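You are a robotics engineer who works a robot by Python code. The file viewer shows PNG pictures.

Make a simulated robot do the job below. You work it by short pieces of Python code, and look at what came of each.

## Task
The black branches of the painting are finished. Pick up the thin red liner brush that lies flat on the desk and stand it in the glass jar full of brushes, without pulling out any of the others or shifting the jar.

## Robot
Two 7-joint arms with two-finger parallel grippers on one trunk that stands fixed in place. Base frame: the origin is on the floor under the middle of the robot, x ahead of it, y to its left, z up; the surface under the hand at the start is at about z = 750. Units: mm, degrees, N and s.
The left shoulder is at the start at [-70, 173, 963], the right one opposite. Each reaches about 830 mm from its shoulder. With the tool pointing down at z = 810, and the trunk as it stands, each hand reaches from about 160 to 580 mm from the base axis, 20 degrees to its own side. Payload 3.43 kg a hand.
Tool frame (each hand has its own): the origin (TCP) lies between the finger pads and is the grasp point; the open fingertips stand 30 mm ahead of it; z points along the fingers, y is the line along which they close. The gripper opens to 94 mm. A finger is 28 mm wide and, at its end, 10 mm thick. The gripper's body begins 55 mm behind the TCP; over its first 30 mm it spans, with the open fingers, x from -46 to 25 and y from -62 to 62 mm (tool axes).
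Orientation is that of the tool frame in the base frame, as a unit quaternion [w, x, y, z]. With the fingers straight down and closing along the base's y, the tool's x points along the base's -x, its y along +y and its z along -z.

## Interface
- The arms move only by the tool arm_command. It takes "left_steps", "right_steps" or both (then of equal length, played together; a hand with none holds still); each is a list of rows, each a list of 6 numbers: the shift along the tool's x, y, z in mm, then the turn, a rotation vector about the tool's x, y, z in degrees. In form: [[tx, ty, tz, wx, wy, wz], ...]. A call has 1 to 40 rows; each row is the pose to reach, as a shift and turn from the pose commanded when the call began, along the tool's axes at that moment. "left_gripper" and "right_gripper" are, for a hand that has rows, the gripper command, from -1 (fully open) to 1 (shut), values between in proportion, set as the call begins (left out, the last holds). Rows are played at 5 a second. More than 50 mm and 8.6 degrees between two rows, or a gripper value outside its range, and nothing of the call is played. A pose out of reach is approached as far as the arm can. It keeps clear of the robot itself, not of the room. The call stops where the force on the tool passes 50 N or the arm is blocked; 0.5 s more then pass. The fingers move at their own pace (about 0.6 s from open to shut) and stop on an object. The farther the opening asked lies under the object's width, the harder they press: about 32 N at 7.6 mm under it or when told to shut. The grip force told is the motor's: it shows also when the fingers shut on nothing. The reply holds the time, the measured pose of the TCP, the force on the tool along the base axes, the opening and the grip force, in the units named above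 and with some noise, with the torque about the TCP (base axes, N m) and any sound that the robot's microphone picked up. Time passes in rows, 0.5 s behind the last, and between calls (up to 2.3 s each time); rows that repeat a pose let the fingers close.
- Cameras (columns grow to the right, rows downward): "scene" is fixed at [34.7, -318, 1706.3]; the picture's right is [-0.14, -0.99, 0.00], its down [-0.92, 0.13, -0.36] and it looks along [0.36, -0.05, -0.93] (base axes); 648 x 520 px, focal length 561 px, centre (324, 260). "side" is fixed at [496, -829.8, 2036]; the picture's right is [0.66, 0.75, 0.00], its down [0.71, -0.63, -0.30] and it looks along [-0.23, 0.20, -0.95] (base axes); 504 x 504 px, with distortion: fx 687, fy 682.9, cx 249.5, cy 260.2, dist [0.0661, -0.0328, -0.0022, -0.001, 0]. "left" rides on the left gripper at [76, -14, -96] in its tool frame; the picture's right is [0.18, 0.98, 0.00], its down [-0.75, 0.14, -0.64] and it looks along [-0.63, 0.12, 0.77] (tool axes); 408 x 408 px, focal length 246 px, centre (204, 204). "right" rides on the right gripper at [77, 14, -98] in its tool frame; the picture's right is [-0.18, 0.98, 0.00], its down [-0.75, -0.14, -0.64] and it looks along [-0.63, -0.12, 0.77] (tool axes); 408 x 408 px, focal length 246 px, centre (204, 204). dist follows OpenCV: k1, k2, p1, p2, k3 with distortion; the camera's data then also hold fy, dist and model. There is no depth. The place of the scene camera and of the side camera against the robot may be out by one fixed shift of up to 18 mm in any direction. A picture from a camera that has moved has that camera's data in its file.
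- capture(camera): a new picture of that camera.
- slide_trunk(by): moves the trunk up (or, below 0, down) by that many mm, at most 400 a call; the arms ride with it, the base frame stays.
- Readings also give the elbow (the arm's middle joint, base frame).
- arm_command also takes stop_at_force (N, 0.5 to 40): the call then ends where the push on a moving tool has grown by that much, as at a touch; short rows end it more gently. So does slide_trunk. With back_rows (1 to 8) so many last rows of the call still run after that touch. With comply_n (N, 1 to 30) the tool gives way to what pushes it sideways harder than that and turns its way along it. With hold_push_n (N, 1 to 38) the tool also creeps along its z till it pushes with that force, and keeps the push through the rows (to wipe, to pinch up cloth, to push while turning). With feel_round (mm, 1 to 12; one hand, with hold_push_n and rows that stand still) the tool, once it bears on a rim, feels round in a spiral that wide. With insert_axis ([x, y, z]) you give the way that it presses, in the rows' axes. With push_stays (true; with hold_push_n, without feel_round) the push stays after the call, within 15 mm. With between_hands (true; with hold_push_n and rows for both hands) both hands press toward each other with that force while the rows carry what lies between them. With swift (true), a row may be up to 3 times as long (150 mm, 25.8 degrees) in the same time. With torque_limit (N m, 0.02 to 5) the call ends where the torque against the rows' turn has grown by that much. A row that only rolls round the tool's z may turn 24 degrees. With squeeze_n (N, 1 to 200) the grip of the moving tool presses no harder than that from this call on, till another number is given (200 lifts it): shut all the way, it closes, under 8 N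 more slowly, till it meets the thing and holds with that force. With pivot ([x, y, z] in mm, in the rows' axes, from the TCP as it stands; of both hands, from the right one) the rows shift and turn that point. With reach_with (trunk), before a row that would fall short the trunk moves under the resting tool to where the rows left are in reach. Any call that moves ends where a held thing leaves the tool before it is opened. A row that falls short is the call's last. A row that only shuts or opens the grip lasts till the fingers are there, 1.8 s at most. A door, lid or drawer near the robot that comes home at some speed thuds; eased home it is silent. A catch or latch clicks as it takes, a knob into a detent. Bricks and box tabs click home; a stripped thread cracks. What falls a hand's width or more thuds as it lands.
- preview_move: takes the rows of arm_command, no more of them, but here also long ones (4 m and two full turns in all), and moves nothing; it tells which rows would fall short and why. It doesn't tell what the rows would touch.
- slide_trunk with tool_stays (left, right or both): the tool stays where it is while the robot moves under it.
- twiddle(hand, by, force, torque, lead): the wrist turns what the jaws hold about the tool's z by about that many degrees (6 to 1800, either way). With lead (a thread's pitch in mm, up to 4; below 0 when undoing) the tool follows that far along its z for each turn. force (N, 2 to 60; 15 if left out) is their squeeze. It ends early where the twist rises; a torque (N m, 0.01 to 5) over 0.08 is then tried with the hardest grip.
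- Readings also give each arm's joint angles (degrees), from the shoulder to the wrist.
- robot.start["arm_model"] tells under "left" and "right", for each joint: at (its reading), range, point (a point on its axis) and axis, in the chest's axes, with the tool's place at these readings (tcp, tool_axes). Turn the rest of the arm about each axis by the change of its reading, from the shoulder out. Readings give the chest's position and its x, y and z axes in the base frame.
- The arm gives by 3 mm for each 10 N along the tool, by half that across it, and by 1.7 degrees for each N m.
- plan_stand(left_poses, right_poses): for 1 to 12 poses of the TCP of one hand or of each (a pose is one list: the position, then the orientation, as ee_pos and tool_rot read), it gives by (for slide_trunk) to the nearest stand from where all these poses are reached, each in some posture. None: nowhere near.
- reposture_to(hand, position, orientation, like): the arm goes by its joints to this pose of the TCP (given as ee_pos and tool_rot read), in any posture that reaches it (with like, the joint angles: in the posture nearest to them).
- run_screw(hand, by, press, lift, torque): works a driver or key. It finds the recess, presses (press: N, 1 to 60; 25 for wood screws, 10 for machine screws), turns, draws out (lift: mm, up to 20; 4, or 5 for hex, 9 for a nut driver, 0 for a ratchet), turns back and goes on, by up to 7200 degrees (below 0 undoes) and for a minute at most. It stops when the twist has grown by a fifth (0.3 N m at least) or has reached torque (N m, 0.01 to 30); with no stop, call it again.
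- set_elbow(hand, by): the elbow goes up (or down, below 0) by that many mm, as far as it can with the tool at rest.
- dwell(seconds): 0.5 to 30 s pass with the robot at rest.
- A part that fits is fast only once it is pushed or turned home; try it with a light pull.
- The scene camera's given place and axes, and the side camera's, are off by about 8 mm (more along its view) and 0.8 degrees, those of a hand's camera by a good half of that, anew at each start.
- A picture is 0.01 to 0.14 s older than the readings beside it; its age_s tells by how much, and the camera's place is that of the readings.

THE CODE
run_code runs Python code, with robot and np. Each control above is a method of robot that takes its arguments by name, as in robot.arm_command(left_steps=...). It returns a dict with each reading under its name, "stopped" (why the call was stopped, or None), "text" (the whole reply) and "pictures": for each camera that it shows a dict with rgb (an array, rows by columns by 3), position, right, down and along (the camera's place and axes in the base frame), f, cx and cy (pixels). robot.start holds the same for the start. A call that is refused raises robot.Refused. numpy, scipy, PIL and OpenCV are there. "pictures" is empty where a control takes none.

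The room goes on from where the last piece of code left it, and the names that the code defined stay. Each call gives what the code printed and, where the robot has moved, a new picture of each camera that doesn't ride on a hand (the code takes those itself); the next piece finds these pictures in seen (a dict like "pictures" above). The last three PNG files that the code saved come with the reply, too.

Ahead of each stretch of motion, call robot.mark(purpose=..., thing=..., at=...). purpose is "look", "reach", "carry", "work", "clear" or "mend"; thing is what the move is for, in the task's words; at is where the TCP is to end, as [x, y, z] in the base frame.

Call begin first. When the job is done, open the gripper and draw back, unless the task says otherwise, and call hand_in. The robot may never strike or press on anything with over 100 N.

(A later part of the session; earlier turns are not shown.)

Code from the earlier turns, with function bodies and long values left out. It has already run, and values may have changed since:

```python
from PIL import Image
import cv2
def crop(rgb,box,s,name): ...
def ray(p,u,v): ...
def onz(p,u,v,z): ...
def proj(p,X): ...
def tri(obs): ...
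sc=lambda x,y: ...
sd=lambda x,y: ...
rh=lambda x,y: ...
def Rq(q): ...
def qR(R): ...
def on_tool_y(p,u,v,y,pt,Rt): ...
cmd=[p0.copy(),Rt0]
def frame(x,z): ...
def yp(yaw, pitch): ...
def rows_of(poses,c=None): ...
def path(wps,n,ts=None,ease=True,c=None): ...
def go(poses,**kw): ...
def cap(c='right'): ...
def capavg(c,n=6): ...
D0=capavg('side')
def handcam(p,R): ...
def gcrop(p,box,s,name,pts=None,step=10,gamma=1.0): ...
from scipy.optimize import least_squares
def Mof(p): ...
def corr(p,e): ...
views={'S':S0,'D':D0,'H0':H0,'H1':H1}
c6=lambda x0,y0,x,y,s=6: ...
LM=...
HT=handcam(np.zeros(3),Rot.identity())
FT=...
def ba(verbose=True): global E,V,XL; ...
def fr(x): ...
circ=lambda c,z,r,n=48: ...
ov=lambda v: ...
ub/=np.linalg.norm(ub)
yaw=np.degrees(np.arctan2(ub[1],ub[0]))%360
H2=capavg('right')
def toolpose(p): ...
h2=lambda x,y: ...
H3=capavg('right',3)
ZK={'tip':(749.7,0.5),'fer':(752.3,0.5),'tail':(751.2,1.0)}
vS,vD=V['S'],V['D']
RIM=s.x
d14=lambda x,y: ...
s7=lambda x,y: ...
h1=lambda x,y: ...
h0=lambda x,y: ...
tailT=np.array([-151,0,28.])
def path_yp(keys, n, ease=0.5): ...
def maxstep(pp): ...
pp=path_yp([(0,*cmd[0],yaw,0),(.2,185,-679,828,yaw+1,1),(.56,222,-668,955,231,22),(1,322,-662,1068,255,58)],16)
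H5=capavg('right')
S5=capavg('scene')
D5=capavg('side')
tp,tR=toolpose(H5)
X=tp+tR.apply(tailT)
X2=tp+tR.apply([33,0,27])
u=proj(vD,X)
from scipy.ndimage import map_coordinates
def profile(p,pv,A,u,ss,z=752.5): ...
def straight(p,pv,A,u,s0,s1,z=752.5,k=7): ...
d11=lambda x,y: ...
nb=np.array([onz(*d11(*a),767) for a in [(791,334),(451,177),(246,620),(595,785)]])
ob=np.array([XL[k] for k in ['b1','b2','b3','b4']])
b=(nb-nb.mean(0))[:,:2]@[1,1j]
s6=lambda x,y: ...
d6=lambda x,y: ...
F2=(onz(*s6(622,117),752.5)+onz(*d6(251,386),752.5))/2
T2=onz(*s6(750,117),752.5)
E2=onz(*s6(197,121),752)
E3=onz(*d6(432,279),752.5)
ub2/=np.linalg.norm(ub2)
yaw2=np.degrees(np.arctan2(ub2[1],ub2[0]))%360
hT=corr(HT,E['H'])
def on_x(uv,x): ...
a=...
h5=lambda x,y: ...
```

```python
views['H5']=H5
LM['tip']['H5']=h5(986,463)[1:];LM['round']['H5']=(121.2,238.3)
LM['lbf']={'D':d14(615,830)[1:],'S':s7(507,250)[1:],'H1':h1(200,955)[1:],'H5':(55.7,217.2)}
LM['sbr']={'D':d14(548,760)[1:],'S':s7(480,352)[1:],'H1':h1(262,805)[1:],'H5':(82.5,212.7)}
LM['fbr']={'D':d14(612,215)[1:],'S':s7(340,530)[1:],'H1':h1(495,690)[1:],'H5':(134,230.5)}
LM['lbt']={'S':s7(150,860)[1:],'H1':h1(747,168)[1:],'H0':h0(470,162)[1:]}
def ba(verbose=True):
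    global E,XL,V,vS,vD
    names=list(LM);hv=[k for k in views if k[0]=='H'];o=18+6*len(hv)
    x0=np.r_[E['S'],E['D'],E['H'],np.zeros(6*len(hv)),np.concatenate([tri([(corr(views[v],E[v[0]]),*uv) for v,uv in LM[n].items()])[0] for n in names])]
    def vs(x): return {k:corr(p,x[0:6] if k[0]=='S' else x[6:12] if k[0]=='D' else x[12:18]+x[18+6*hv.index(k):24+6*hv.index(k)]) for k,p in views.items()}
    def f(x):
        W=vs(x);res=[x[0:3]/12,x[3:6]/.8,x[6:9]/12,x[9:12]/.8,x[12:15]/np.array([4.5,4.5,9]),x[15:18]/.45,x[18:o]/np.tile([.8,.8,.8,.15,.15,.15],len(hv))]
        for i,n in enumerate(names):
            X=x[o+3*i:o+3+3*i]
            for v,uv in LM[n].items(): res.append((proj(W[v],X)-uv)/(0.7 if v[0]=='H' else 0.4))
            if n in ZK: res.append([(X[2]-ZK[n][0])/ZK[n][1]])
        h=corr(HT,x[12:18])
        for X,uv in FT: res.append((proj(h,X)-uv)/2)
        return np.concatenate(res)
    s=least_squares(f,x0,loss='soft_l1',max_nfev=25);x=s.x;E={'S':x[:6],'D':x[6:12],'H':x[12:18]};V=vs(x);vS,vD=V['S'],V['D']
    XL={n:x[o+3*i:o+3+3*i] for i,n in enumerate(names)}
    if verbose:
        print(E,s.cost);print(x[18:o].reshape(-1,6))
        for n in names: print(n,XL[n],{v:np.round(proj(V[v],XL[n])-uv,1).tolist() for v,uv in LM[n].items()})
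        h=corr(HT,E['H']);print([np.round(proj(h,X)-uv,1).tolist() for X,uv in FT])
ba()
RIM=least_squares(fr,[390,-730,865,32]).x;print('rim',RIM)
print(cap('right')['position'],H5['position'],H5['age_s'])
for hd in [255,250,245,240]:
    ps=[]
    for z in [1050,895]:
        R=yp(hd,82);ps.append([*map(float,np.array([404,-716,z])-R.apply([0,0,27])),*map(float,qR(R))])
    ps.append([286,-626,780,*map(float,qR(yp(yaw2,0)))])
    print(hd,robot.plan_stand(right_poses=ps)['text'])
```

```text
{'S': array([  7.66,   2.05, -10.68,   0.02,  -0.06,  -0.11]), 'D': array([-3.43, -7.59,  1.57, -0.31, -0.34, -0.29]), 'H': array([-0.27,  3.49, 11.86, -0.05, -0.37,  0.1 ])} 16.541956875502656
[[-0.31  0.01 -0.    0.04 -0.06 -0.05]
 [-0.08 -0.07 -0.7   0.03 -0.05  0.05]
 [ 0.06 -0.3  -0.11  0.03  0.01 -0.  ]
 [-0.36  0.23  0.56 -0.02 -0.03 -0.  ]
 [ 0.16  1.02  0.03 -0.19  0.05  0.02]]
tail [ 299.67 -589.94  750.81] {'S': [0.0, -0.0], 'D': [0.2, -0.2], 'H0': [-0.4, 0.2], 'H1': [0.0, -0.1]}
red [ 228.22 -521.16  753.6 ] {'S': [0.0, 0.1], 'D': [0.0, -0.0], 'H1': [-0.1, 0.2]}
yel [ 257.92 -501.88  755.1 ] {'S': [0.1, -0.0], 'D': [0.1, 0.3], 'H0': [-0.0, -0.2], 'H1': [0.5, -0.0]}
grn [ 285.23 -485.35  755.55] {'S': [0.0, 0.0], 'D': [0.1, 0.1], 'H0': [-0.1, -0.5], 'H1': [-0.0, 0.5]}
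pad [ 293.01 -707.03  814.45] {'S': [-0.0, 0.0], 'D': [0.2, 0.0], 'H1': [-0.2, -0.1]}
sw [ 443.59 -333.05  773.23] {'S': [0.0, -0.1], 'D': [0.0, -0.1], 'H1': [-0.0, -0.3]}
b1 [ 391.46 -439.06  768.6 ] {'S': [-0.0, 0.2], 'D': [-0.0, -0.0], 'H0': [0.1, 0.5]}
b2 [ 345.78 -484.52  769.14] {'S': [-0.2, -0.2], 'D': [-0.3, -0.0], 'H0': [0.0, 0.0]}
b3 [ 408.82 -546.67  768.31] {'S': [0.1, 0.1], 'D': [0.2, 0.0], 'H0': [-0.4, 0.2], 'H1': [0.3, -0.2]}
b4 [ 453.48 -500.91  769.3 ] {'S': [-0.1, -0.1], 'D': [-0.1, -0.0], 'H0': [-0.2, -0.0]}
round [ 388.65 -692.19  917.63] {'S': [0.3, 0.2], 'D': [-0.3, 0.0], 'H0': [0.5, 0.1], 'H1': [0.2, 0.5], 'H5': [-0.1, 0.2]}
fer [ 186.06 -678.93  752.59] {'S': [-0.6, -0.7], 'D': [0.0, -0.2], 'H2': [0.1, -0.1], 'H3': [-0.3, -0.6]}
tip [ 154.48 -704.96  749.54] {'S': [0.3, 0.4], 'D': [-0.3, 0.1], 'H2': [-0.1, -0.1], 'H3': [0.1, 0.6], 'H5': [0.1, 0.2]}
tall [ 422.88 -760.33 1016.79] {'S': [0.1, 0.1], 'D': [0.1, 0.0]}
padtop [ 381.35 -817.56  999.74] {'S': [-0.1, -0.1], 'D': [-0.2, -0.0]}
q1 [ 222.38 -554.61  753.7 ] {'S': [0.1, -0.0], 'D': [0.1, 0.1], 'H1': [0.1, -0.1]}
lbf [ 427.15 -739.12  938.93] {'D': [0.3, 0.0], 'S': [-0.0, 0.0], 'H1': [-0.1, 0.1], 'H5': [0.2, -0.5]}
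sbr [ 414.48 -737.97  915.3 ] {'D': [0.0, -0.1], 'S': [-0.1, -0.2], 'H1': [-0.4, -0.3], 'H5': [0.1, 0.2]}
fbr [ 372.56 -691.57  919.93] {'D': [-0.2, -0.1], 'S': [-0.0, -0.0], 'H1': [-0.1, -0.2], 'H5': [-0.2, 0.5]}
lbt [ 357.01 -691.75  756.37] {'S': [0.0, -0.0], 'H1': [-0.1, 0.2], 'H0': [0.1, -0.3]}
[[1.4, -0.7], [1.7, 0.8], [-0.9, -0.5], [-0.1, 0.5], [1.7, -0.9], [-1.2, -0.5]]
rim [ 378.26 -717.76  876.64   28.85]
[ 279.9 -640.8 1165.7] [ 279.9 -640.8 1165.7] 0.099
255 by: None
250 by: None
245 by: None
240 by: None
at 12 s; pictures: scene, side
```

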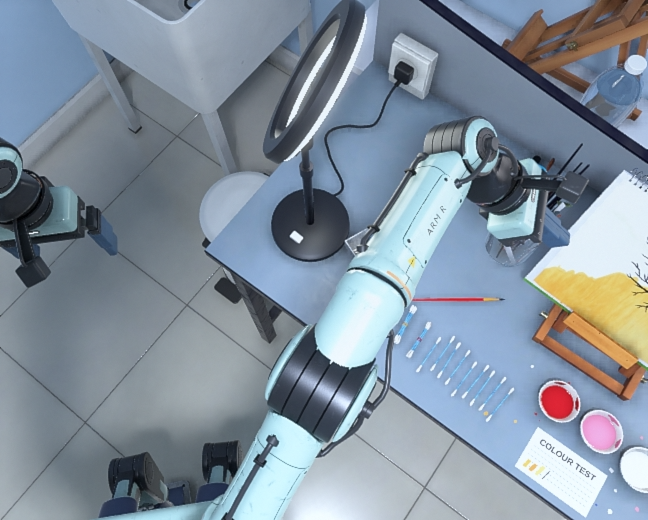

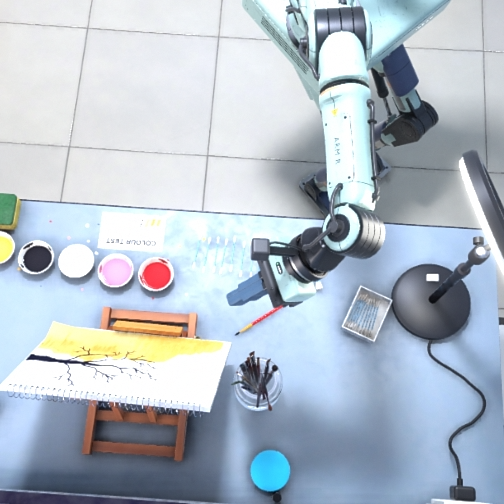

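```python
for hd in [258,262,266,270]:
    ps=[(np.array([330,-660,1050.]),yp(255,60))]
    for z in [1055,930,895]:
        R=yp(hd,88);ps.append((np.array([402,-712,z])-R.apply([0,0,27]),R))
    print(hd,[round(float(np.linalg.norm(p+R.apply([0,0,-205])-[-70,-173,963]))) for p,R in ps],robot.preview_move(right_steps=rows_of(ps))['text'])
rfb=tri([d14(645,392),h0(195,655)])[0]
def line_from(a1,a2,b1,b2,zs):
    o1,d1=ray(*a1);_,d2=ray(*a2);o2,e1=ray(*b1);_,e2=ray(*b2);n1=np.cross(d1,d2);n2=np.cross(e1,e2)
    return [np.linalg.solve(np.array([n1,n2,[0,0,1]]),[n1@o1,n2@o2,z]) for z in zs]
print('round',rfb,line_from(d14(698,325),d14(560,540),h0(75,800),h0(470,310),[760,820,876,917]))
print('tall',line_from(d14(455,865),d14(490,580),s7(750,63),s7(420,490),[876,910,950,1016]))
def cap_pts(A,B,r0,r1):
    n=int(np.linalg.norm(np.array(B)-A)/1.5)+2;t=np.linspace(0,1,n)[:,None];return np.c_[A+(np.array(B)-A)*t,r0+(r1-r0)*t]
OB=np.vstack([cap_pts(np.array([386,-715,756.]),rfb,1.8,3.8),cap_pts(rfb,XL['round'],3.5,3),cap_pts(XL['round']-[0,.8,7],XL['round']+[0,0,1],5,5),
 cap_pts(XL['lbt'],XL['lbf'],2.5,2.3),cap_pts(np.array([386,-720,876.]),XL['tall'],4,2),cap_pts(np.array([376,-699,876.]),XL['fbr'],3.5,4.5)])
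def clear(cx,cy,lx,ly,hd,L,s=122,w=2.8):
    u=np.array([lx,ly,1.]);u/=np.linalg.norm(u);C=np.array([cx,cy,RIM[2]]);Gp=C+u*L
    z=np.array([np.cos(np.radians(hd)),np.sin(np.radians(hd)),0]);z-=u*(z@u);R=frame(u,z);p=Gp-R.apply([0,0,27.3])
    Q=R.inv().apply(OB[:,:3]-p)
    def box(Q,lo,hi): return np.linalg.norm(np.maximum(np.maximum(np.array(lo)-Q,Q-np.array(hi)),0),axis=1)
    fing=lambda Q:np.minimum(box(Q,[-14,-w-10,7],[200,w+10,30]),box(Q,[-15,-w-14.5,-55],[200,w+14.5,7]))
    cf=(fing(Q)-OB[:,3]).min();cr=fing(R.inv().apply(np.array(circ(RIM,RIM[2],RIM[3]))-p)).min()-2
    sb=np.clip(Q[:,0],-s,0);cb=(np.sqrt((Q[:,0]-sb)**2+Q[:,1]**2+(Q[:,2]-27.3)**2)-OB[:,3]-(1.3+1.5*np.minimum((sb+s)/105,1))).min()
    cj=27.3-2.8-np.linalg.norm(C[:2]-RIM[:2]);T=Gp-u*s
    return dict(fing=cf,rimf=cr,brush=cb,neck=cj,wall=37-np.linalg.norm(T[:2]-RIM[:2]),reach=np.linalg.norm(p+R.apply([0,0,-205])-[-70,-173,963]),tailz=T[2]),p,R
rng=np.random.default_rng(0);best=[]
for i in range(25000):
    a=[rng.uniform(394,403),rng.uniform(-715,-704),rng.uniform(-.1,.35),rng.uniform(-.35,.35),rng.uniform(255,300),rng.uniform(18,70)]
    c,_,_=clear(*a)
    if c['reach']<600: best.append((min(c[k] for k in ['fing','rimf','brush','neck','wall']),c['tailz'],a,c))
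for m in [0,1,1.5,2,2.5,3]:
    b=sorted([x for x in best if x[0]>m],key=lambda x:x[1])
    if b: print(m,np.array(b[0][2]),{k:round(float(v),1) for k,v in b[0][3].items()})
```

```text
258 [578, 615, 607, 610] every row is in reach
262 [578, 600, 592, 595] every row is in reach
266 [578, 586, 578, 580] every row is in reach
270 [578, 572, 564, 566] every row is in reach
round [ 387.71 -697.34  879.18] [array([ 384.48, -707.39,  760.  ]), array([ 386.35, -702.45,  820.  ]), array([ 388.09, -697.84,  876.  ]), array([ 389.37, -694.46,  917.  ])]
tall [array([ 348.75, -677.97,  876.  ]), array([ 361.05, -691.62,  910.  ]), array([ 375.53, -707.67,  950.  ]), array([ 399.42, -734.15, 1016.  ])]
0 [ 402.19 -712.76    0.12    0.14  263.47   39.45] {'fing': 1.3, 'rimf': 20.9, 'brush': 0.1, 'neck': 0.1, 'wall': 21.5, 'reach': 591.3, 'tailz': 795.5}
1 [ 396.17 -707.1     0.34    0.27  259.99   43.18] {'fing': 1.1, 'rimf': 23.9, 'brush': 1.1, 'neck': 3.7, 'wall': 25.8, 'reach': 594.2, 'tailz': 804.4}
1.5 [ 395.71 -704.21    0.35    0.24  264.03   50.11] {'fing': 1.5, 'rimf': 31.5, 'brush': 1.5, 'neck': 2.4, 'wall': 31.1, 'reach': 577.6, 'tailz': 810.4}
2 [ 398.46 -709.86    0.04   -0.31  273.12   56.78] {'fing': 2.3, 'rimf': 37.9, 'brush': 2.7, 'neck': 2.8, 'wall': 4.5, 'reach': 568.8, 'tailz': 814.4}
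2.5 [ 398.34 -709.9     0.09   -0.29  280.99   57.31] {'fing': 2.7, 'rimf': 38.6, 'brush': 3.5, 'neck': 2.9, 'wall': 7.5, 'reach': 547.2, 'tailz': 814.6}
3 [ 396.81 -708.12    0.02   -0.29  262.96   58.94] {'fing': 3.1, 'rimf': 39.9, 'brush': 3.7, 'neck': 3.6, 'wall': 5.0, 'reach': 599.0, 'tailz': 816.0}
at 12 s; pictures: scene, side
```

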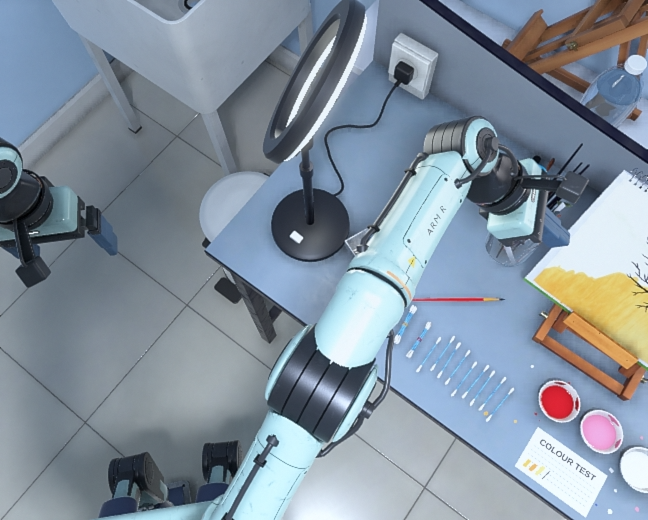

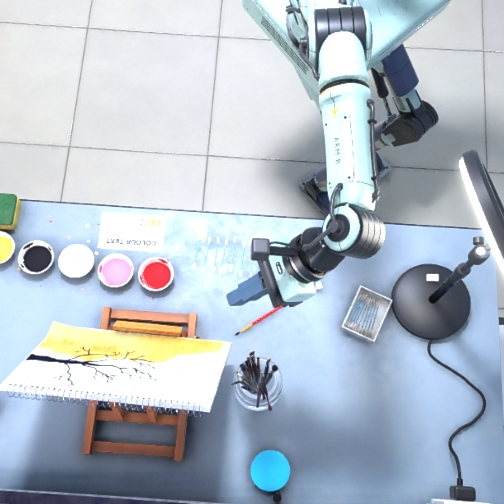

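```python
F2=(onz(*s6(622,117),752.5)+onz(*d6(251,386),752.5))/2
G2=F2-(144.6-120)*ub2;print(G2)
zt=cmd[1].apply([0,0,1]);y0=np.degrees(np.arctan2(zt[1],zt[0]))%360;pi0=np.degrees(np.arccos(-zt[2]));print(y0,pi0)
Rg=yp(yaw2,0)
pp=path_yp([(0,*cmd[0],y0,pi0),(.65,G2[0],G2[1]-3,880,yaw2-2,7),(1,G2[0],G2[1],803,yaw2,0)],12)
print(maxstep(pp));pv=robot.preview_move(right_steps=rows_of(pp))['text'];print(pv)
assert 'every row' in pv
robot.mark(purpose='mend',thing='thin red liner brush',at=[float(G2[0]),float(G2[1]),780])
r=go(pp,right_gripper=0.42)
H6=capavg('right');V['H6']=corr(H6,E['H']);print(toolpose(H6)[0])
gcrop(H6,(100,0,320,280),4,'a.png',step=20)
gcrop(H6,(0,0,408,300),2.5,'b.png',step=20)
```

```text
[ 286.41 -625.46  752.5 ]
247.23088746691485 46.84378505032499
(np.float64(25.386577938958588), np.float64(6.811634282602218))
every row is in reach
clock: 14.5
right_ee_pos: [285.8, -624.8, 802.3]
right_tool_rot: [-0.002, -0.659, 0.752, -0.001]
right_wrist_force: [-0.4, 0.4, 0.1]
right_wrist_torque: [0.0, 0.02, 0.0]
right_width: 26.8
right_grip_force: 0.0
right_joint angles: [48.1, 36.2, -0.7, 58.2, -6.1, 64.1, -130.9]
right_elbow: [101.8, -407.2, 1105.4]
right joints allow a turn about the tool's z of: [330.0, -50.0]
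trunk travel left (down, up): [-241.0, 94.0]
chest position: [-99.5, 0.9, 967.3]
chest axes: [[0.9859, 0.0, -0.1676], [0.0, 1.0, 0.0], [0.1676, 0.0, 0.9859]]
[ 286.24 -623.48  800.09]
at 15 s; pictures: scene, side, a.png, b.png
```

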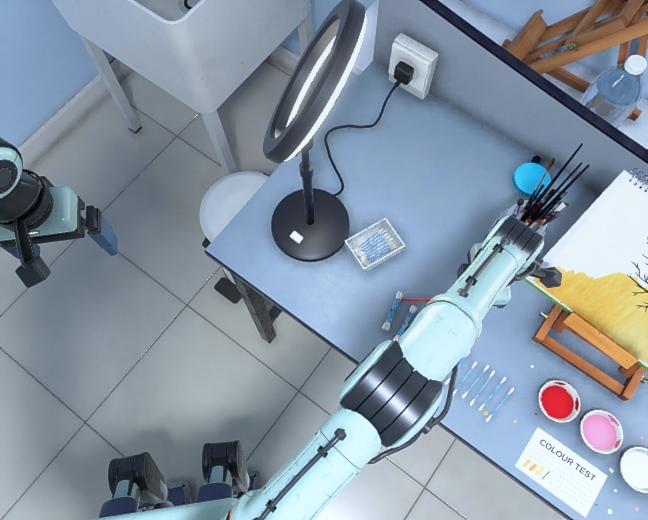

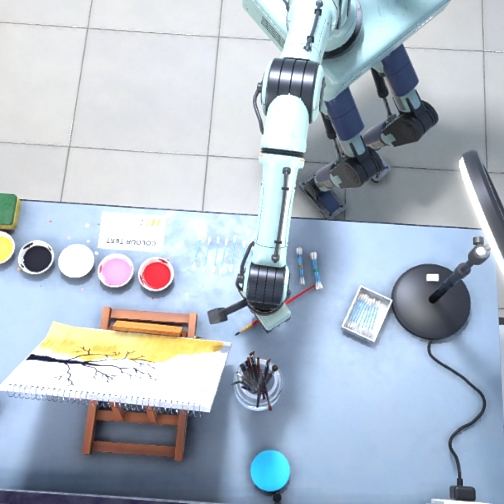

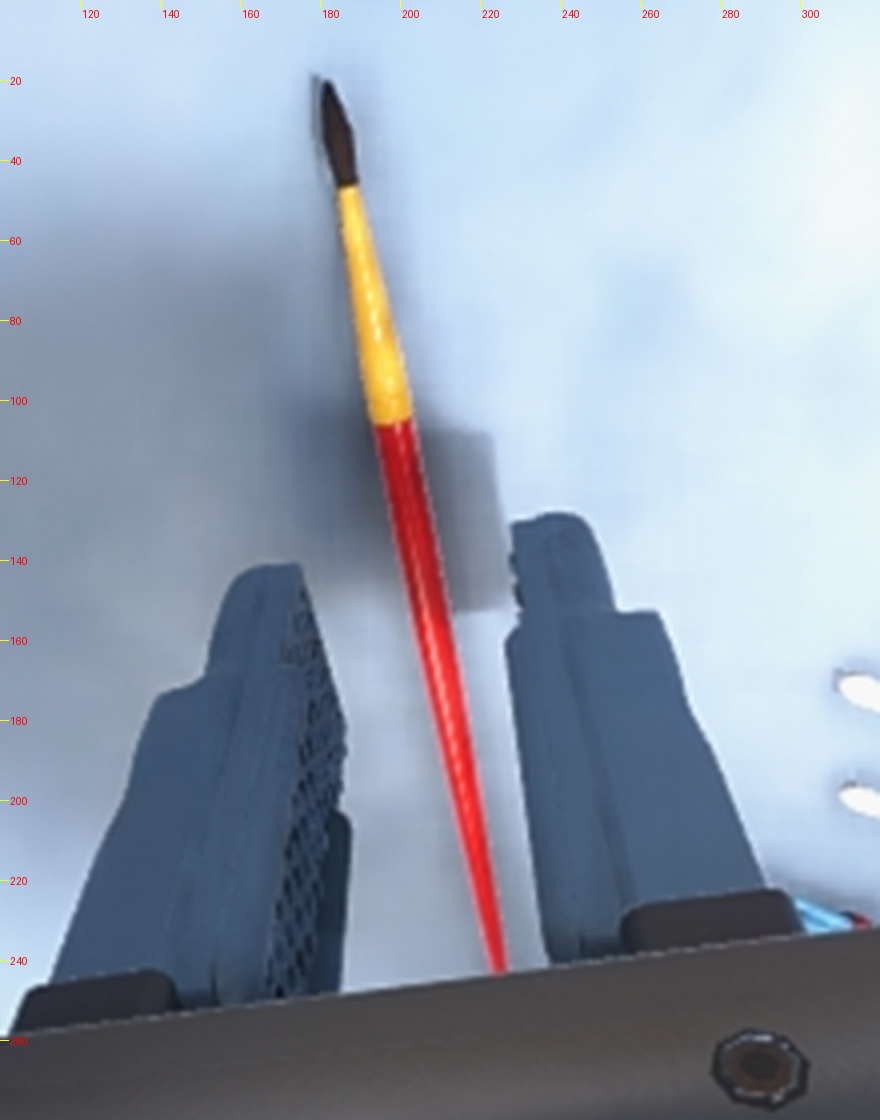

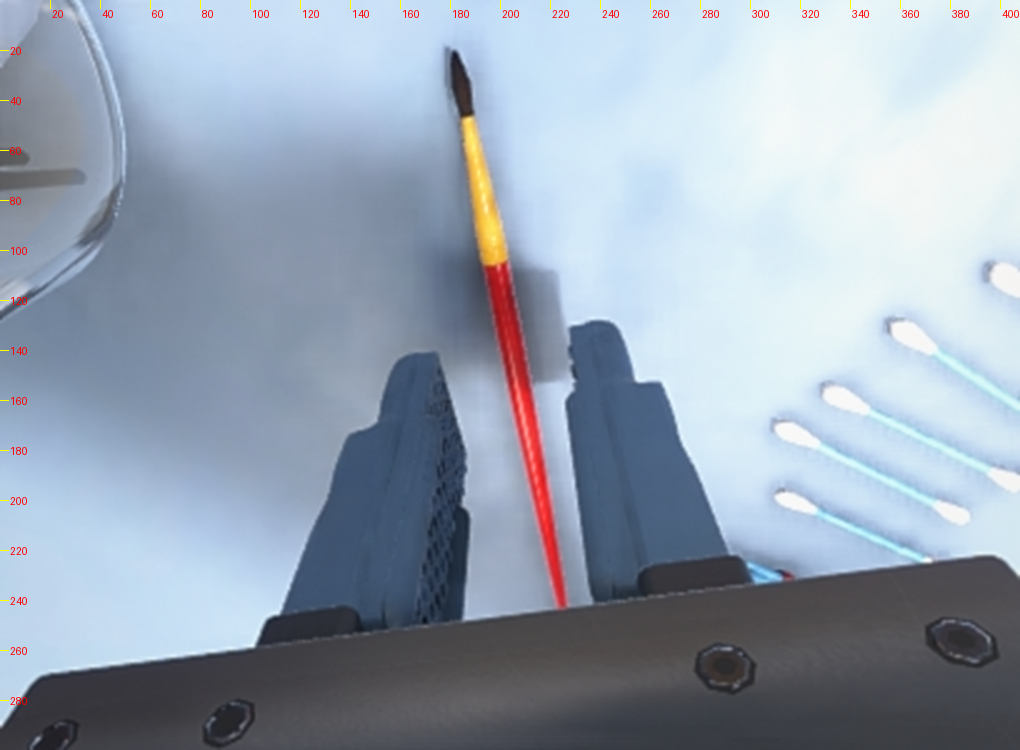

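```python
tp,tR=toolpose(H6)
for n,a in [('tip',(326,82)),('ferend',(348,187)),('fer',(393,423)),('mid',(447,700)),('low',(500,968))]:
    X=onz(V['H6'],*h2(*a),752.6);print(n,X,tR.inv().apply(X-tp),Rg.inv().apply(X-cmd[0]))
hT=corr(HT,E['H']);print(on_x((40+643/4,40+382/4),14))
D6=capavg('side');S6=capavg('scene')
gcrop(D6,(275,240,345,315),10,'a.png');gcrop(D0,(275,240,345,315),10,'b.png');gcrop(S6,(340,210,440,340),7,'c.png')
```

```text
tip [ 277.62 -685.31  752.6 ] [62.24  0.48 47.73] [60.48  0.75 50.4 ]
ferend [ 278.92 -674.95  752.6 ] [51.8   0.54 47.69] [50.04  0.85 50.4 ]
fer [ 283.05 -646.83  752.6 ] [23.38  0.09 47.58] [21.62  0.49 50.4 ]
mid [ 289.62 -600.75  752.6 ] [-23.16  -0.44  47.4 ] [-24.92   0.11  50.4 ]
low [ 299.19 -532.61  752.6 ] [-91.97  -1.07  47.13] [-93.73  -0.31  50.4 ]
[14.   -0.17 29.26]
at 15 s; pictures: a.png, b.png, c.png
```

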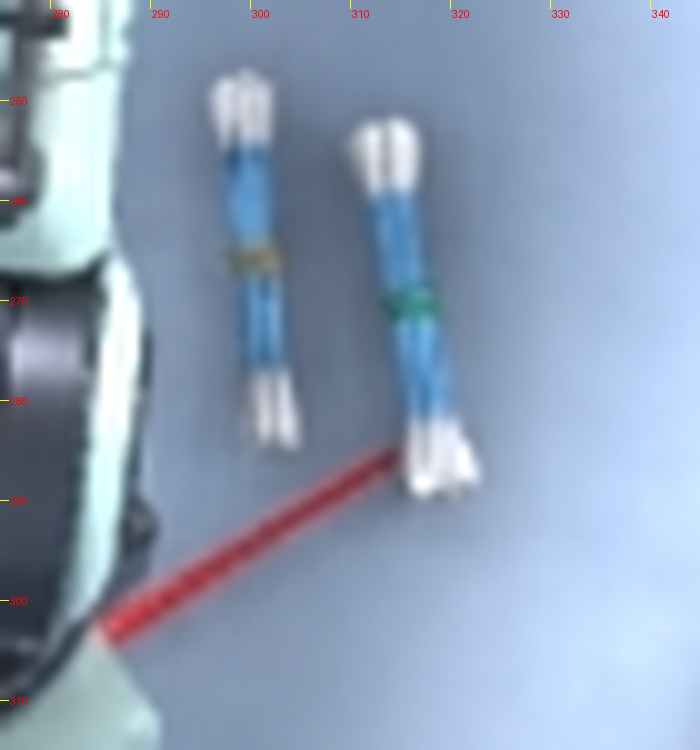

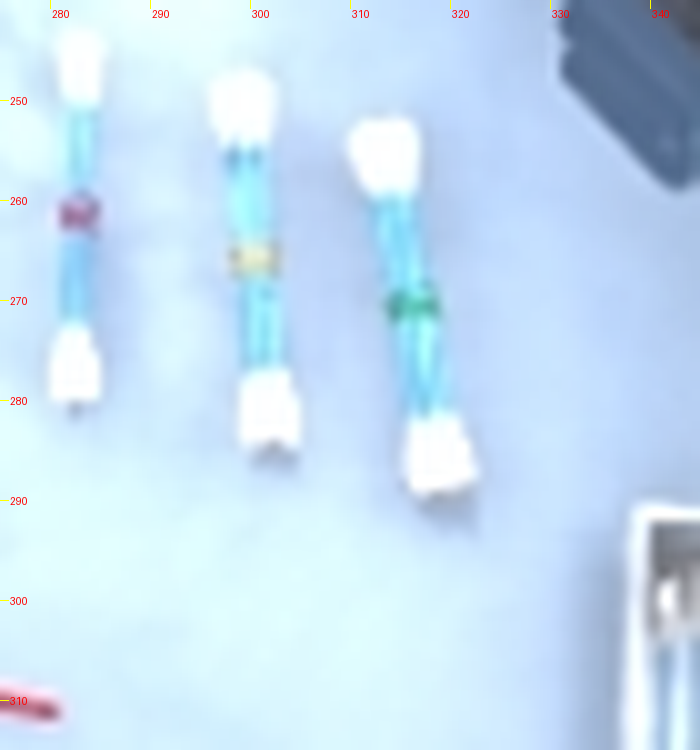

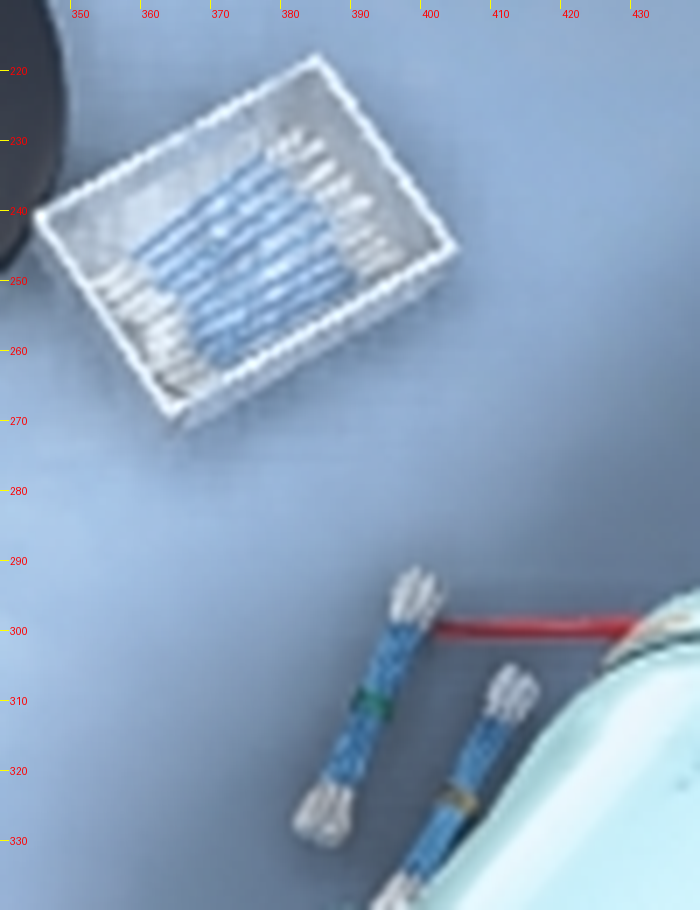

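```python
Gc=cmd[0]+Rg.apply([-2,0.3,0]);Rg=yp(yaw2-0.4,0)
r=go([(np.array([Gc[0],Gc[1],z]),Rg) for z in [798,793,788,784,782,780.8,780,779.3,778.6,777.9,777.2]],stop_at_force=2.5)
H7=capavg('right',3);print(toolpose(H7)[0])
zc=min(r['right_ee_pos'][2],toolpose(H7)[0][2])
assert zc<780.6
cmd[0]=np.array([Gc[0],Gc[1],zc if r['stopped'] else cmd[0][2]]);cmd[1]=Rg
r=go([(np.array([Gc[0],Gc[1],zc]),Rg)],right_gripper=1.0,squeeze_n=12)
H8=capavg('right');print(toolpose(H8)[0])
gcrop(H7,(130,0,290,250),4,'a.png',step=20);gcrop(H8,(130,0,290,250),4,'b.png',step=20)
```

```text
clock: 17.1
right_ee_pos: [286.0, -623.4, 780.5]
right_tool_rot: [-0.001, -0.655, 0.756, -0.001]
right_wrist_force: [-0.5, -0.4, 0.7]
right_wrist_torque: [0.02, -0.02, 0.03]
right_width: 26.8
right_grip_force: 0.1
right_joint angles: [48.2, 37.6, -0.7, 59.8, -6.1, 61.1, -130.2]
right_elbow: [106.3, -410.9, 1099.3]
right joints allow a turn about the tool's z of: [330.0, -50.0]
trunk travel left (down, up): [-241.0, 94.0]
chest position: [-99.5, 0.9, 967.2]
chest axes: [[0.9859, 0.0, -0.1676], [0.0, 1.0, 0.0], [0.1676, 0.0, 0.9859]]
stopped in row 10 (right hand): the force on the tool changed by as much as was asked; the commanded pose now lies on the row's line, as far along as the tool got
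[ 285.64 -622.36  779.63]
clock: 18.6
right_ee_pos: [286.1, -623.4, 780.5]
right_tool_rot: [-0.001, -0.655, 0.756, -0.001]
right_wrist_force: [-0.1, -0.5, 0.1]
right_mean force: [-0.12, -0.19, -0.09]
right_wrist_torque: [0.02, -0.02, -0.05]
right_width: 4.9
right_grip_force: 17.3
right_joint angles: [48.2, 37.6, -0.7, 59.8, -6.1, 61.1, -130.2]
right_elbow: [106.3, -410.9, 1099.3]
right joints allow a turn about the tool's z of: [330.0, -50.0]
trunk travel left (down, up): [-241.0, 94.0]
chest position: [-99.5, 0.9, 967.3]
chest axes: [[0.9858, 0.0, -0.1676], [0.0, 1.0, 0.0], [0.1676, 0.0, 0.9858]]
[ 285.72 -622.37  779.72]
at 19 s; pictures: scene, side, a.png, b.png
```

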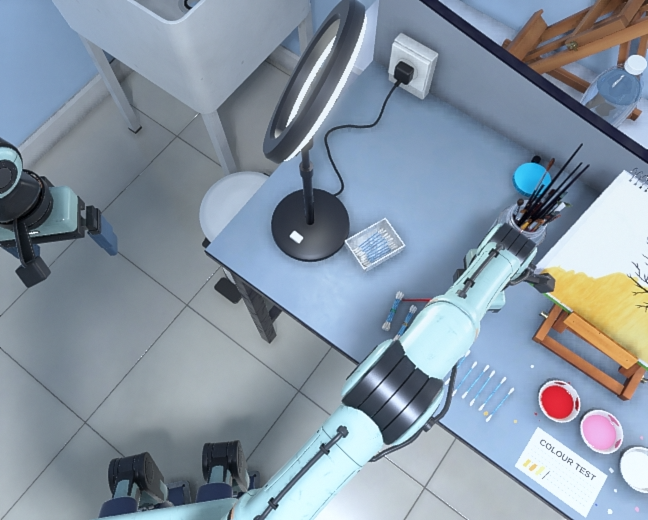

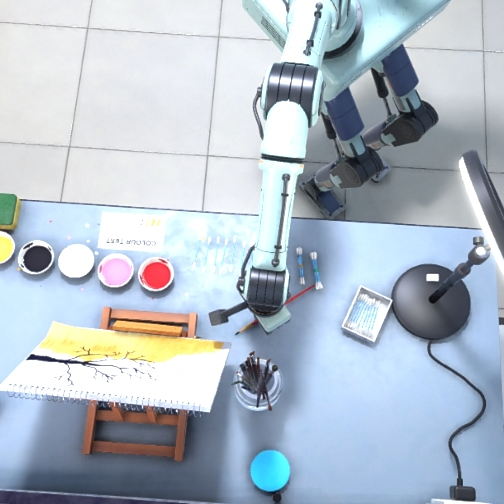

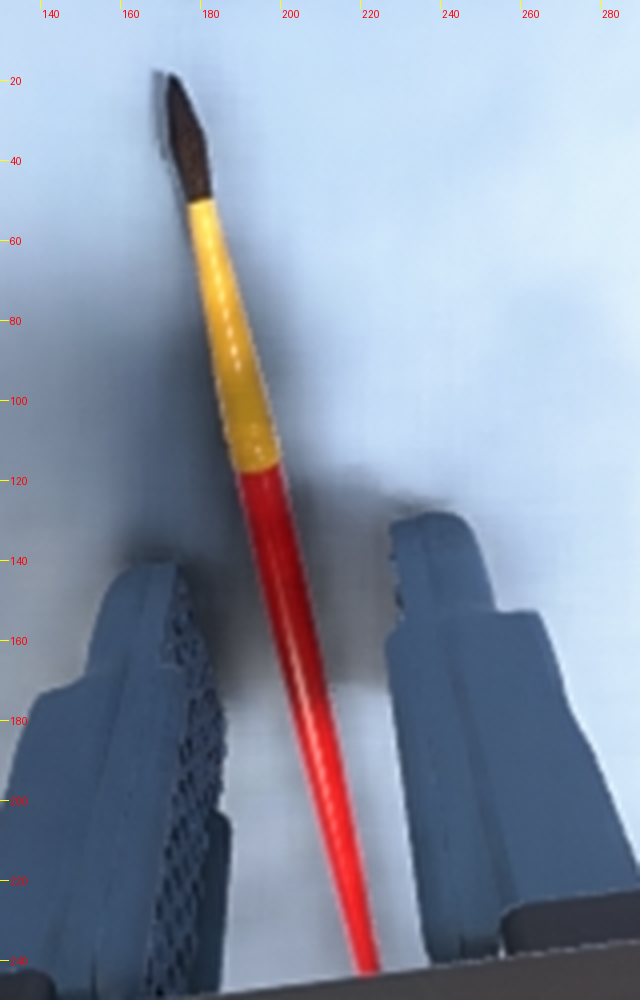

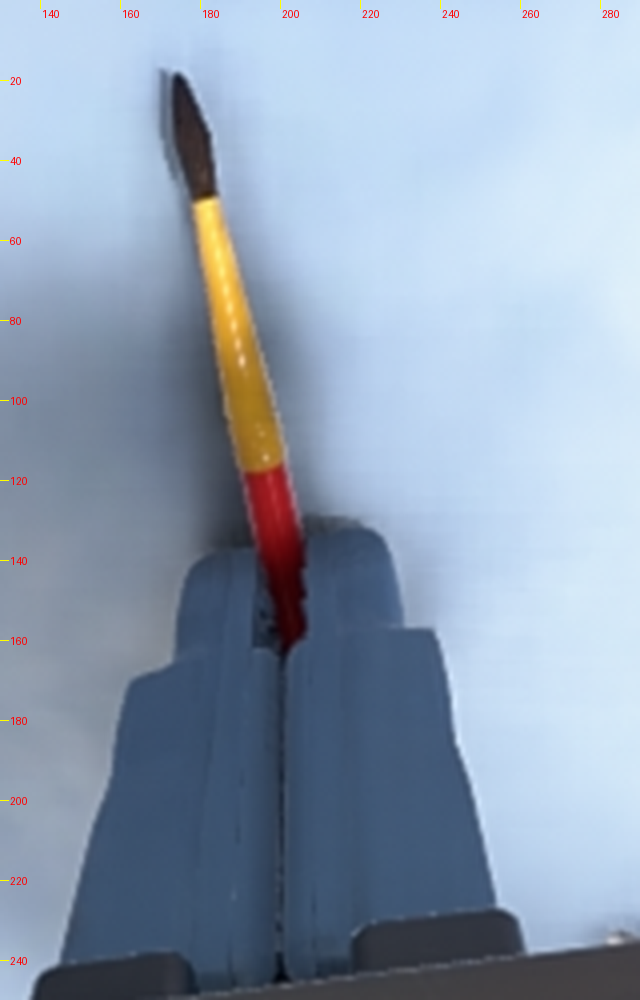

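```python
def feat(p):
    a=np.asarray(p['rgb'],float)[:170,150:240];R_,G_,B_=a[...,0],a[...,1],a[...,2]
    m=((R_-B_)>45)&((G_-B_)>30);n,l,st,c=cv2.connectedComponentsWithStats(m.astype(np.uint8));i=1+np.argmax(st[1:,4])
    return np.round(c[i]+[150.5,.5],2),st[i]
print(feat(H8))
for t in (0.5,1.0):
    r=robot.dwell(seconds=t);H9=capavg('right',4);print(r['clock'],r['right_width'],r['right_grip_force'],r['right_ee_pos'],feat(H9))
gcrop(H9,(130,0,290,250),4,'b.png',step=20)
```

```text
(array([189.2,  86.4]), array([ 28,  49,  23,  69, 653], dtype=int32))
19.1 5.0 13.4 [286.0, -623.4, 780.5] (array([189.28,  86.5 ]), array([ 29,  49,  22,  69, 654], dtype=int32))
20.1 5.2 13.6 [286.1, -623.4, 780.5] (array([189.28,  86.44]), array([ 28,  49,  23,  69, 657], dtype=int32))
at 20 s; pictures: scene, side, b.png
```

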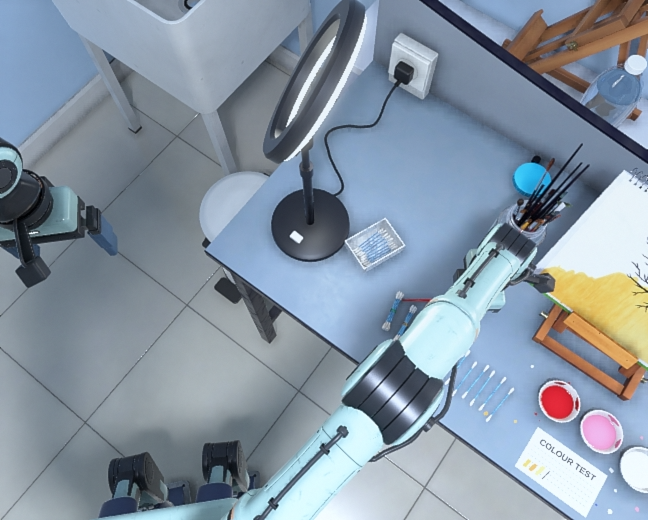

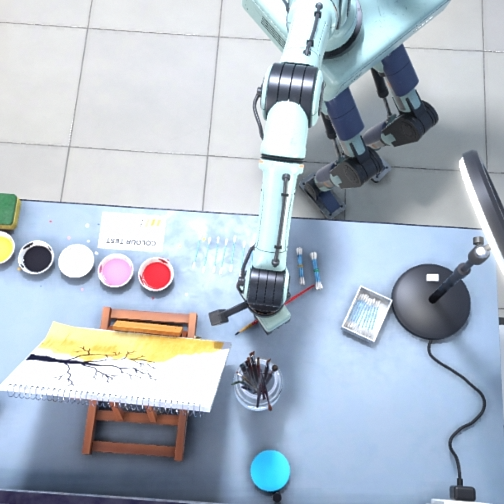

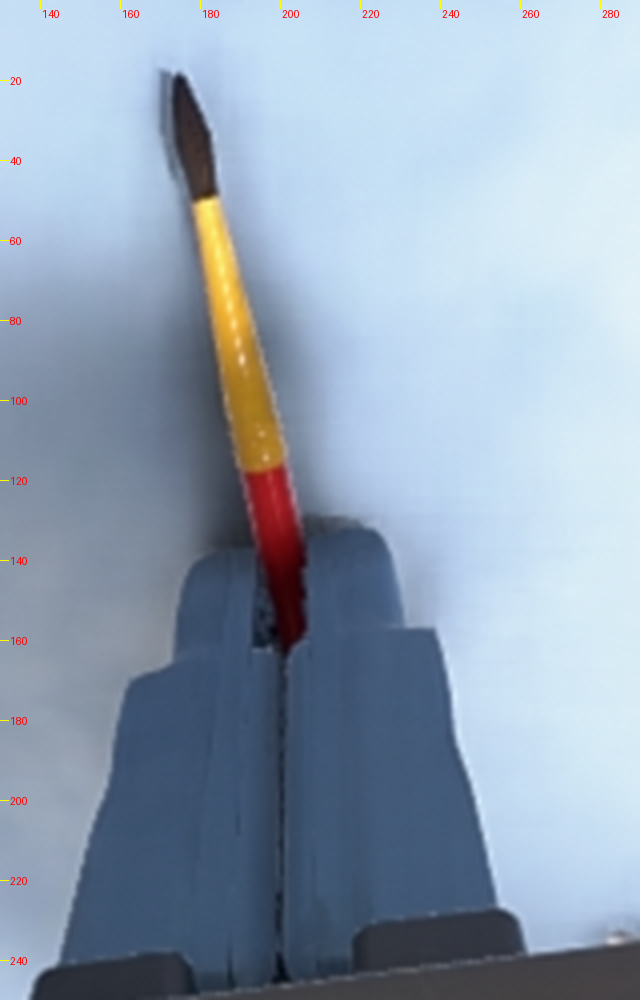

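```python
robot.mark(purpose='carry',thing='thin red liner brush',at=[399,-682,941])
b0=cmd[0].copy()
r=go([(b0+ub2*a+[0,0,h],Rg) for a,h in [(1.5,1.5),(3,5),(3.5,11),(3.5,18),(3.5,25)]])
H10=capavg('right');print(feat(H10))
gcrop(H10,(130,0,290,250),4,'b.png',step=20)
```

```text
clock: 21.6
right_ee_pos: [285.6, -625.3, 805.8]
right_tool_rot: [-0.001, -0.655, 0.756, -0.001]
right_wrist_force: [-0.2, -0.2, -0.2]
right_wrist_torque: [-0.02, -0.01, 0.0]
right_width: 5.2
right_grip_force: 13.1
right_joint angles: [48.2, 35.9, -0.6, 58.1, -6.1, 64.5, -130.5]
right_elbow: [104.1, -409.0, 1106.2]
right joints allow a turn about the tool's z of: [330.0, -50.0]
trunk travel left (down, up): [-241.0, 94.0]
chest position: [-99.6, 1.0, 967.3]
chest axes: [[0.9859, 0.0, -0.1676], [0.0, 1.0, -0.0001], [0.1676, 0.0001, 0.9859]]
(array([189.45,  86.54]), array([ 29,  49,  22,  69, 631], dtype=int32))
at 22 s; pictures: scene, side, b.png
```

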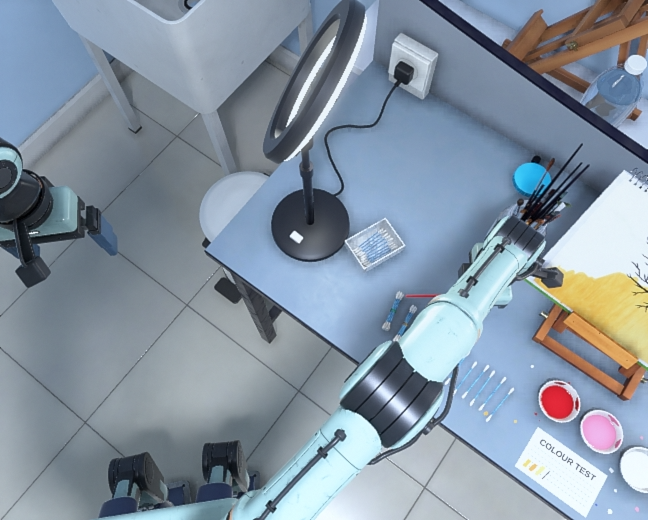

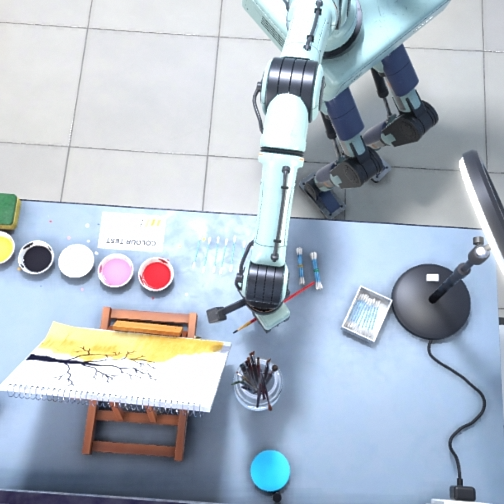

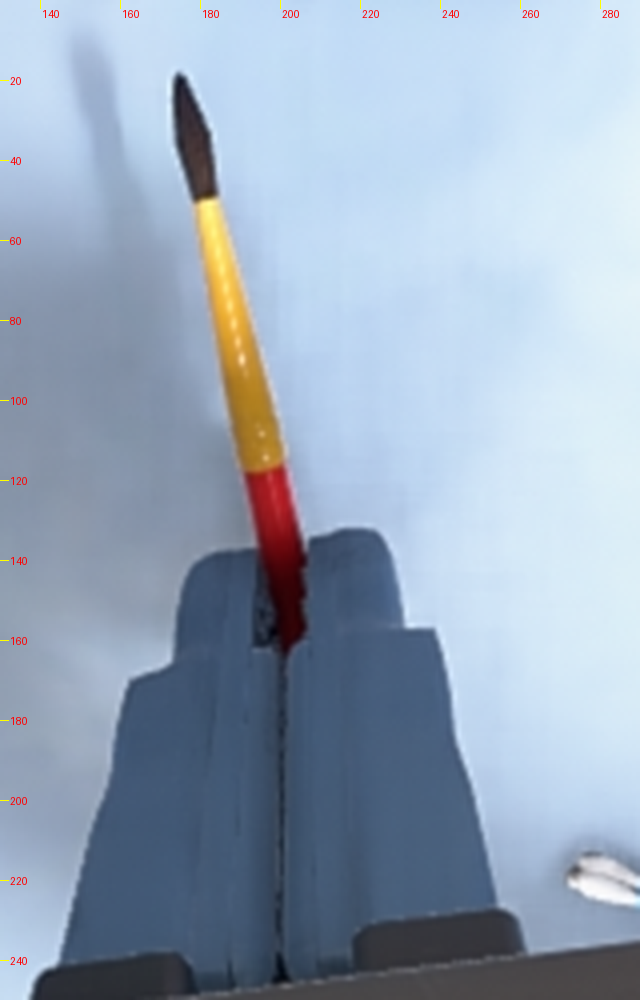

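```python
tailT=np.array([-120,0,28.]);tipT=np.array([64,0,27.])
pp=path_yp([(0,*cmd[0],yaw2-.4,0),(.45,295,-629,880,264,27),(1,332,-642,1000,267,62)],14)
print(maxstep(pp),[ (p+R.apply(tailT)).round().tolist() for p,R in pp[::2]])
pv=robot.preview_move(right_steps=rows_of(pp))['text'];assert 'every row' in pv
r=go(pp)
H11=capavg('right');S11=capavg('scene');D11=capavg('side')
tp,tR=toolpose(H11);print(tp)
X=tp+tR.apply(tailT);X2=tp+tR.apply(tipT);print(X)
gcrop(H11,(20,0,290,270),4,'a.png',step=20)
gcrop(S11,(440,120,620,280),5,'b.png',[tuple(proj(vS,X)),tuple(proj(vS,X2))])
gcrop(D11,(210,260,340,420),6,'c.png',[tuple(proj(vD,X)),tuple(proj(vD,X2))])
```

```text
(np.float64(18.91983823727491), np.float64(5.562992698153613)) [[302.0, -509.0, 778.0], [302.0, -515.0, 782.0], [303.0, -525.0, 791.0], [306.0, -540.0, 805.0], [312.0, -561.0, 825.0], [321.0, -583.0, 849.0], [330.0, -603.0, 872.0]]
clock: 25.0
right_ee_pos: [331.8, -640.1, 999.9]
right_tool_rot: [-0.374, -0.59, 0.621, -0.356]
right_wrist_force: [0.7, 0.0, -0.6]
right_wrist_torque: [-0.05, 0.03, -0.01]
right_width: 5.2
right_grip_force: 13.8
right_joint angles: [8.0, 19.3, -26.5, 80.7, -77.5, 53.1, -75.6]
right_elbow: [104.3, -304.9, 1201.9]
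right joints allow a turn about the tool's z of: [250.0, -90.0]
trunk travel left (down, up): [-241.0, 94.0]
chest position: [-99.5, 0.9, 967.3]
chest axes: [[0.9859, 0.0, -0.1676], [0.0, 1.0, 0.0], [0.1676, 0.0, 0.9859]]
[ 332.48 -641.14  999.3 ]
[ 334.01 -609.77  880.14]
at 25 s; pictures: scene, side, a.png, b.png, c.png
```

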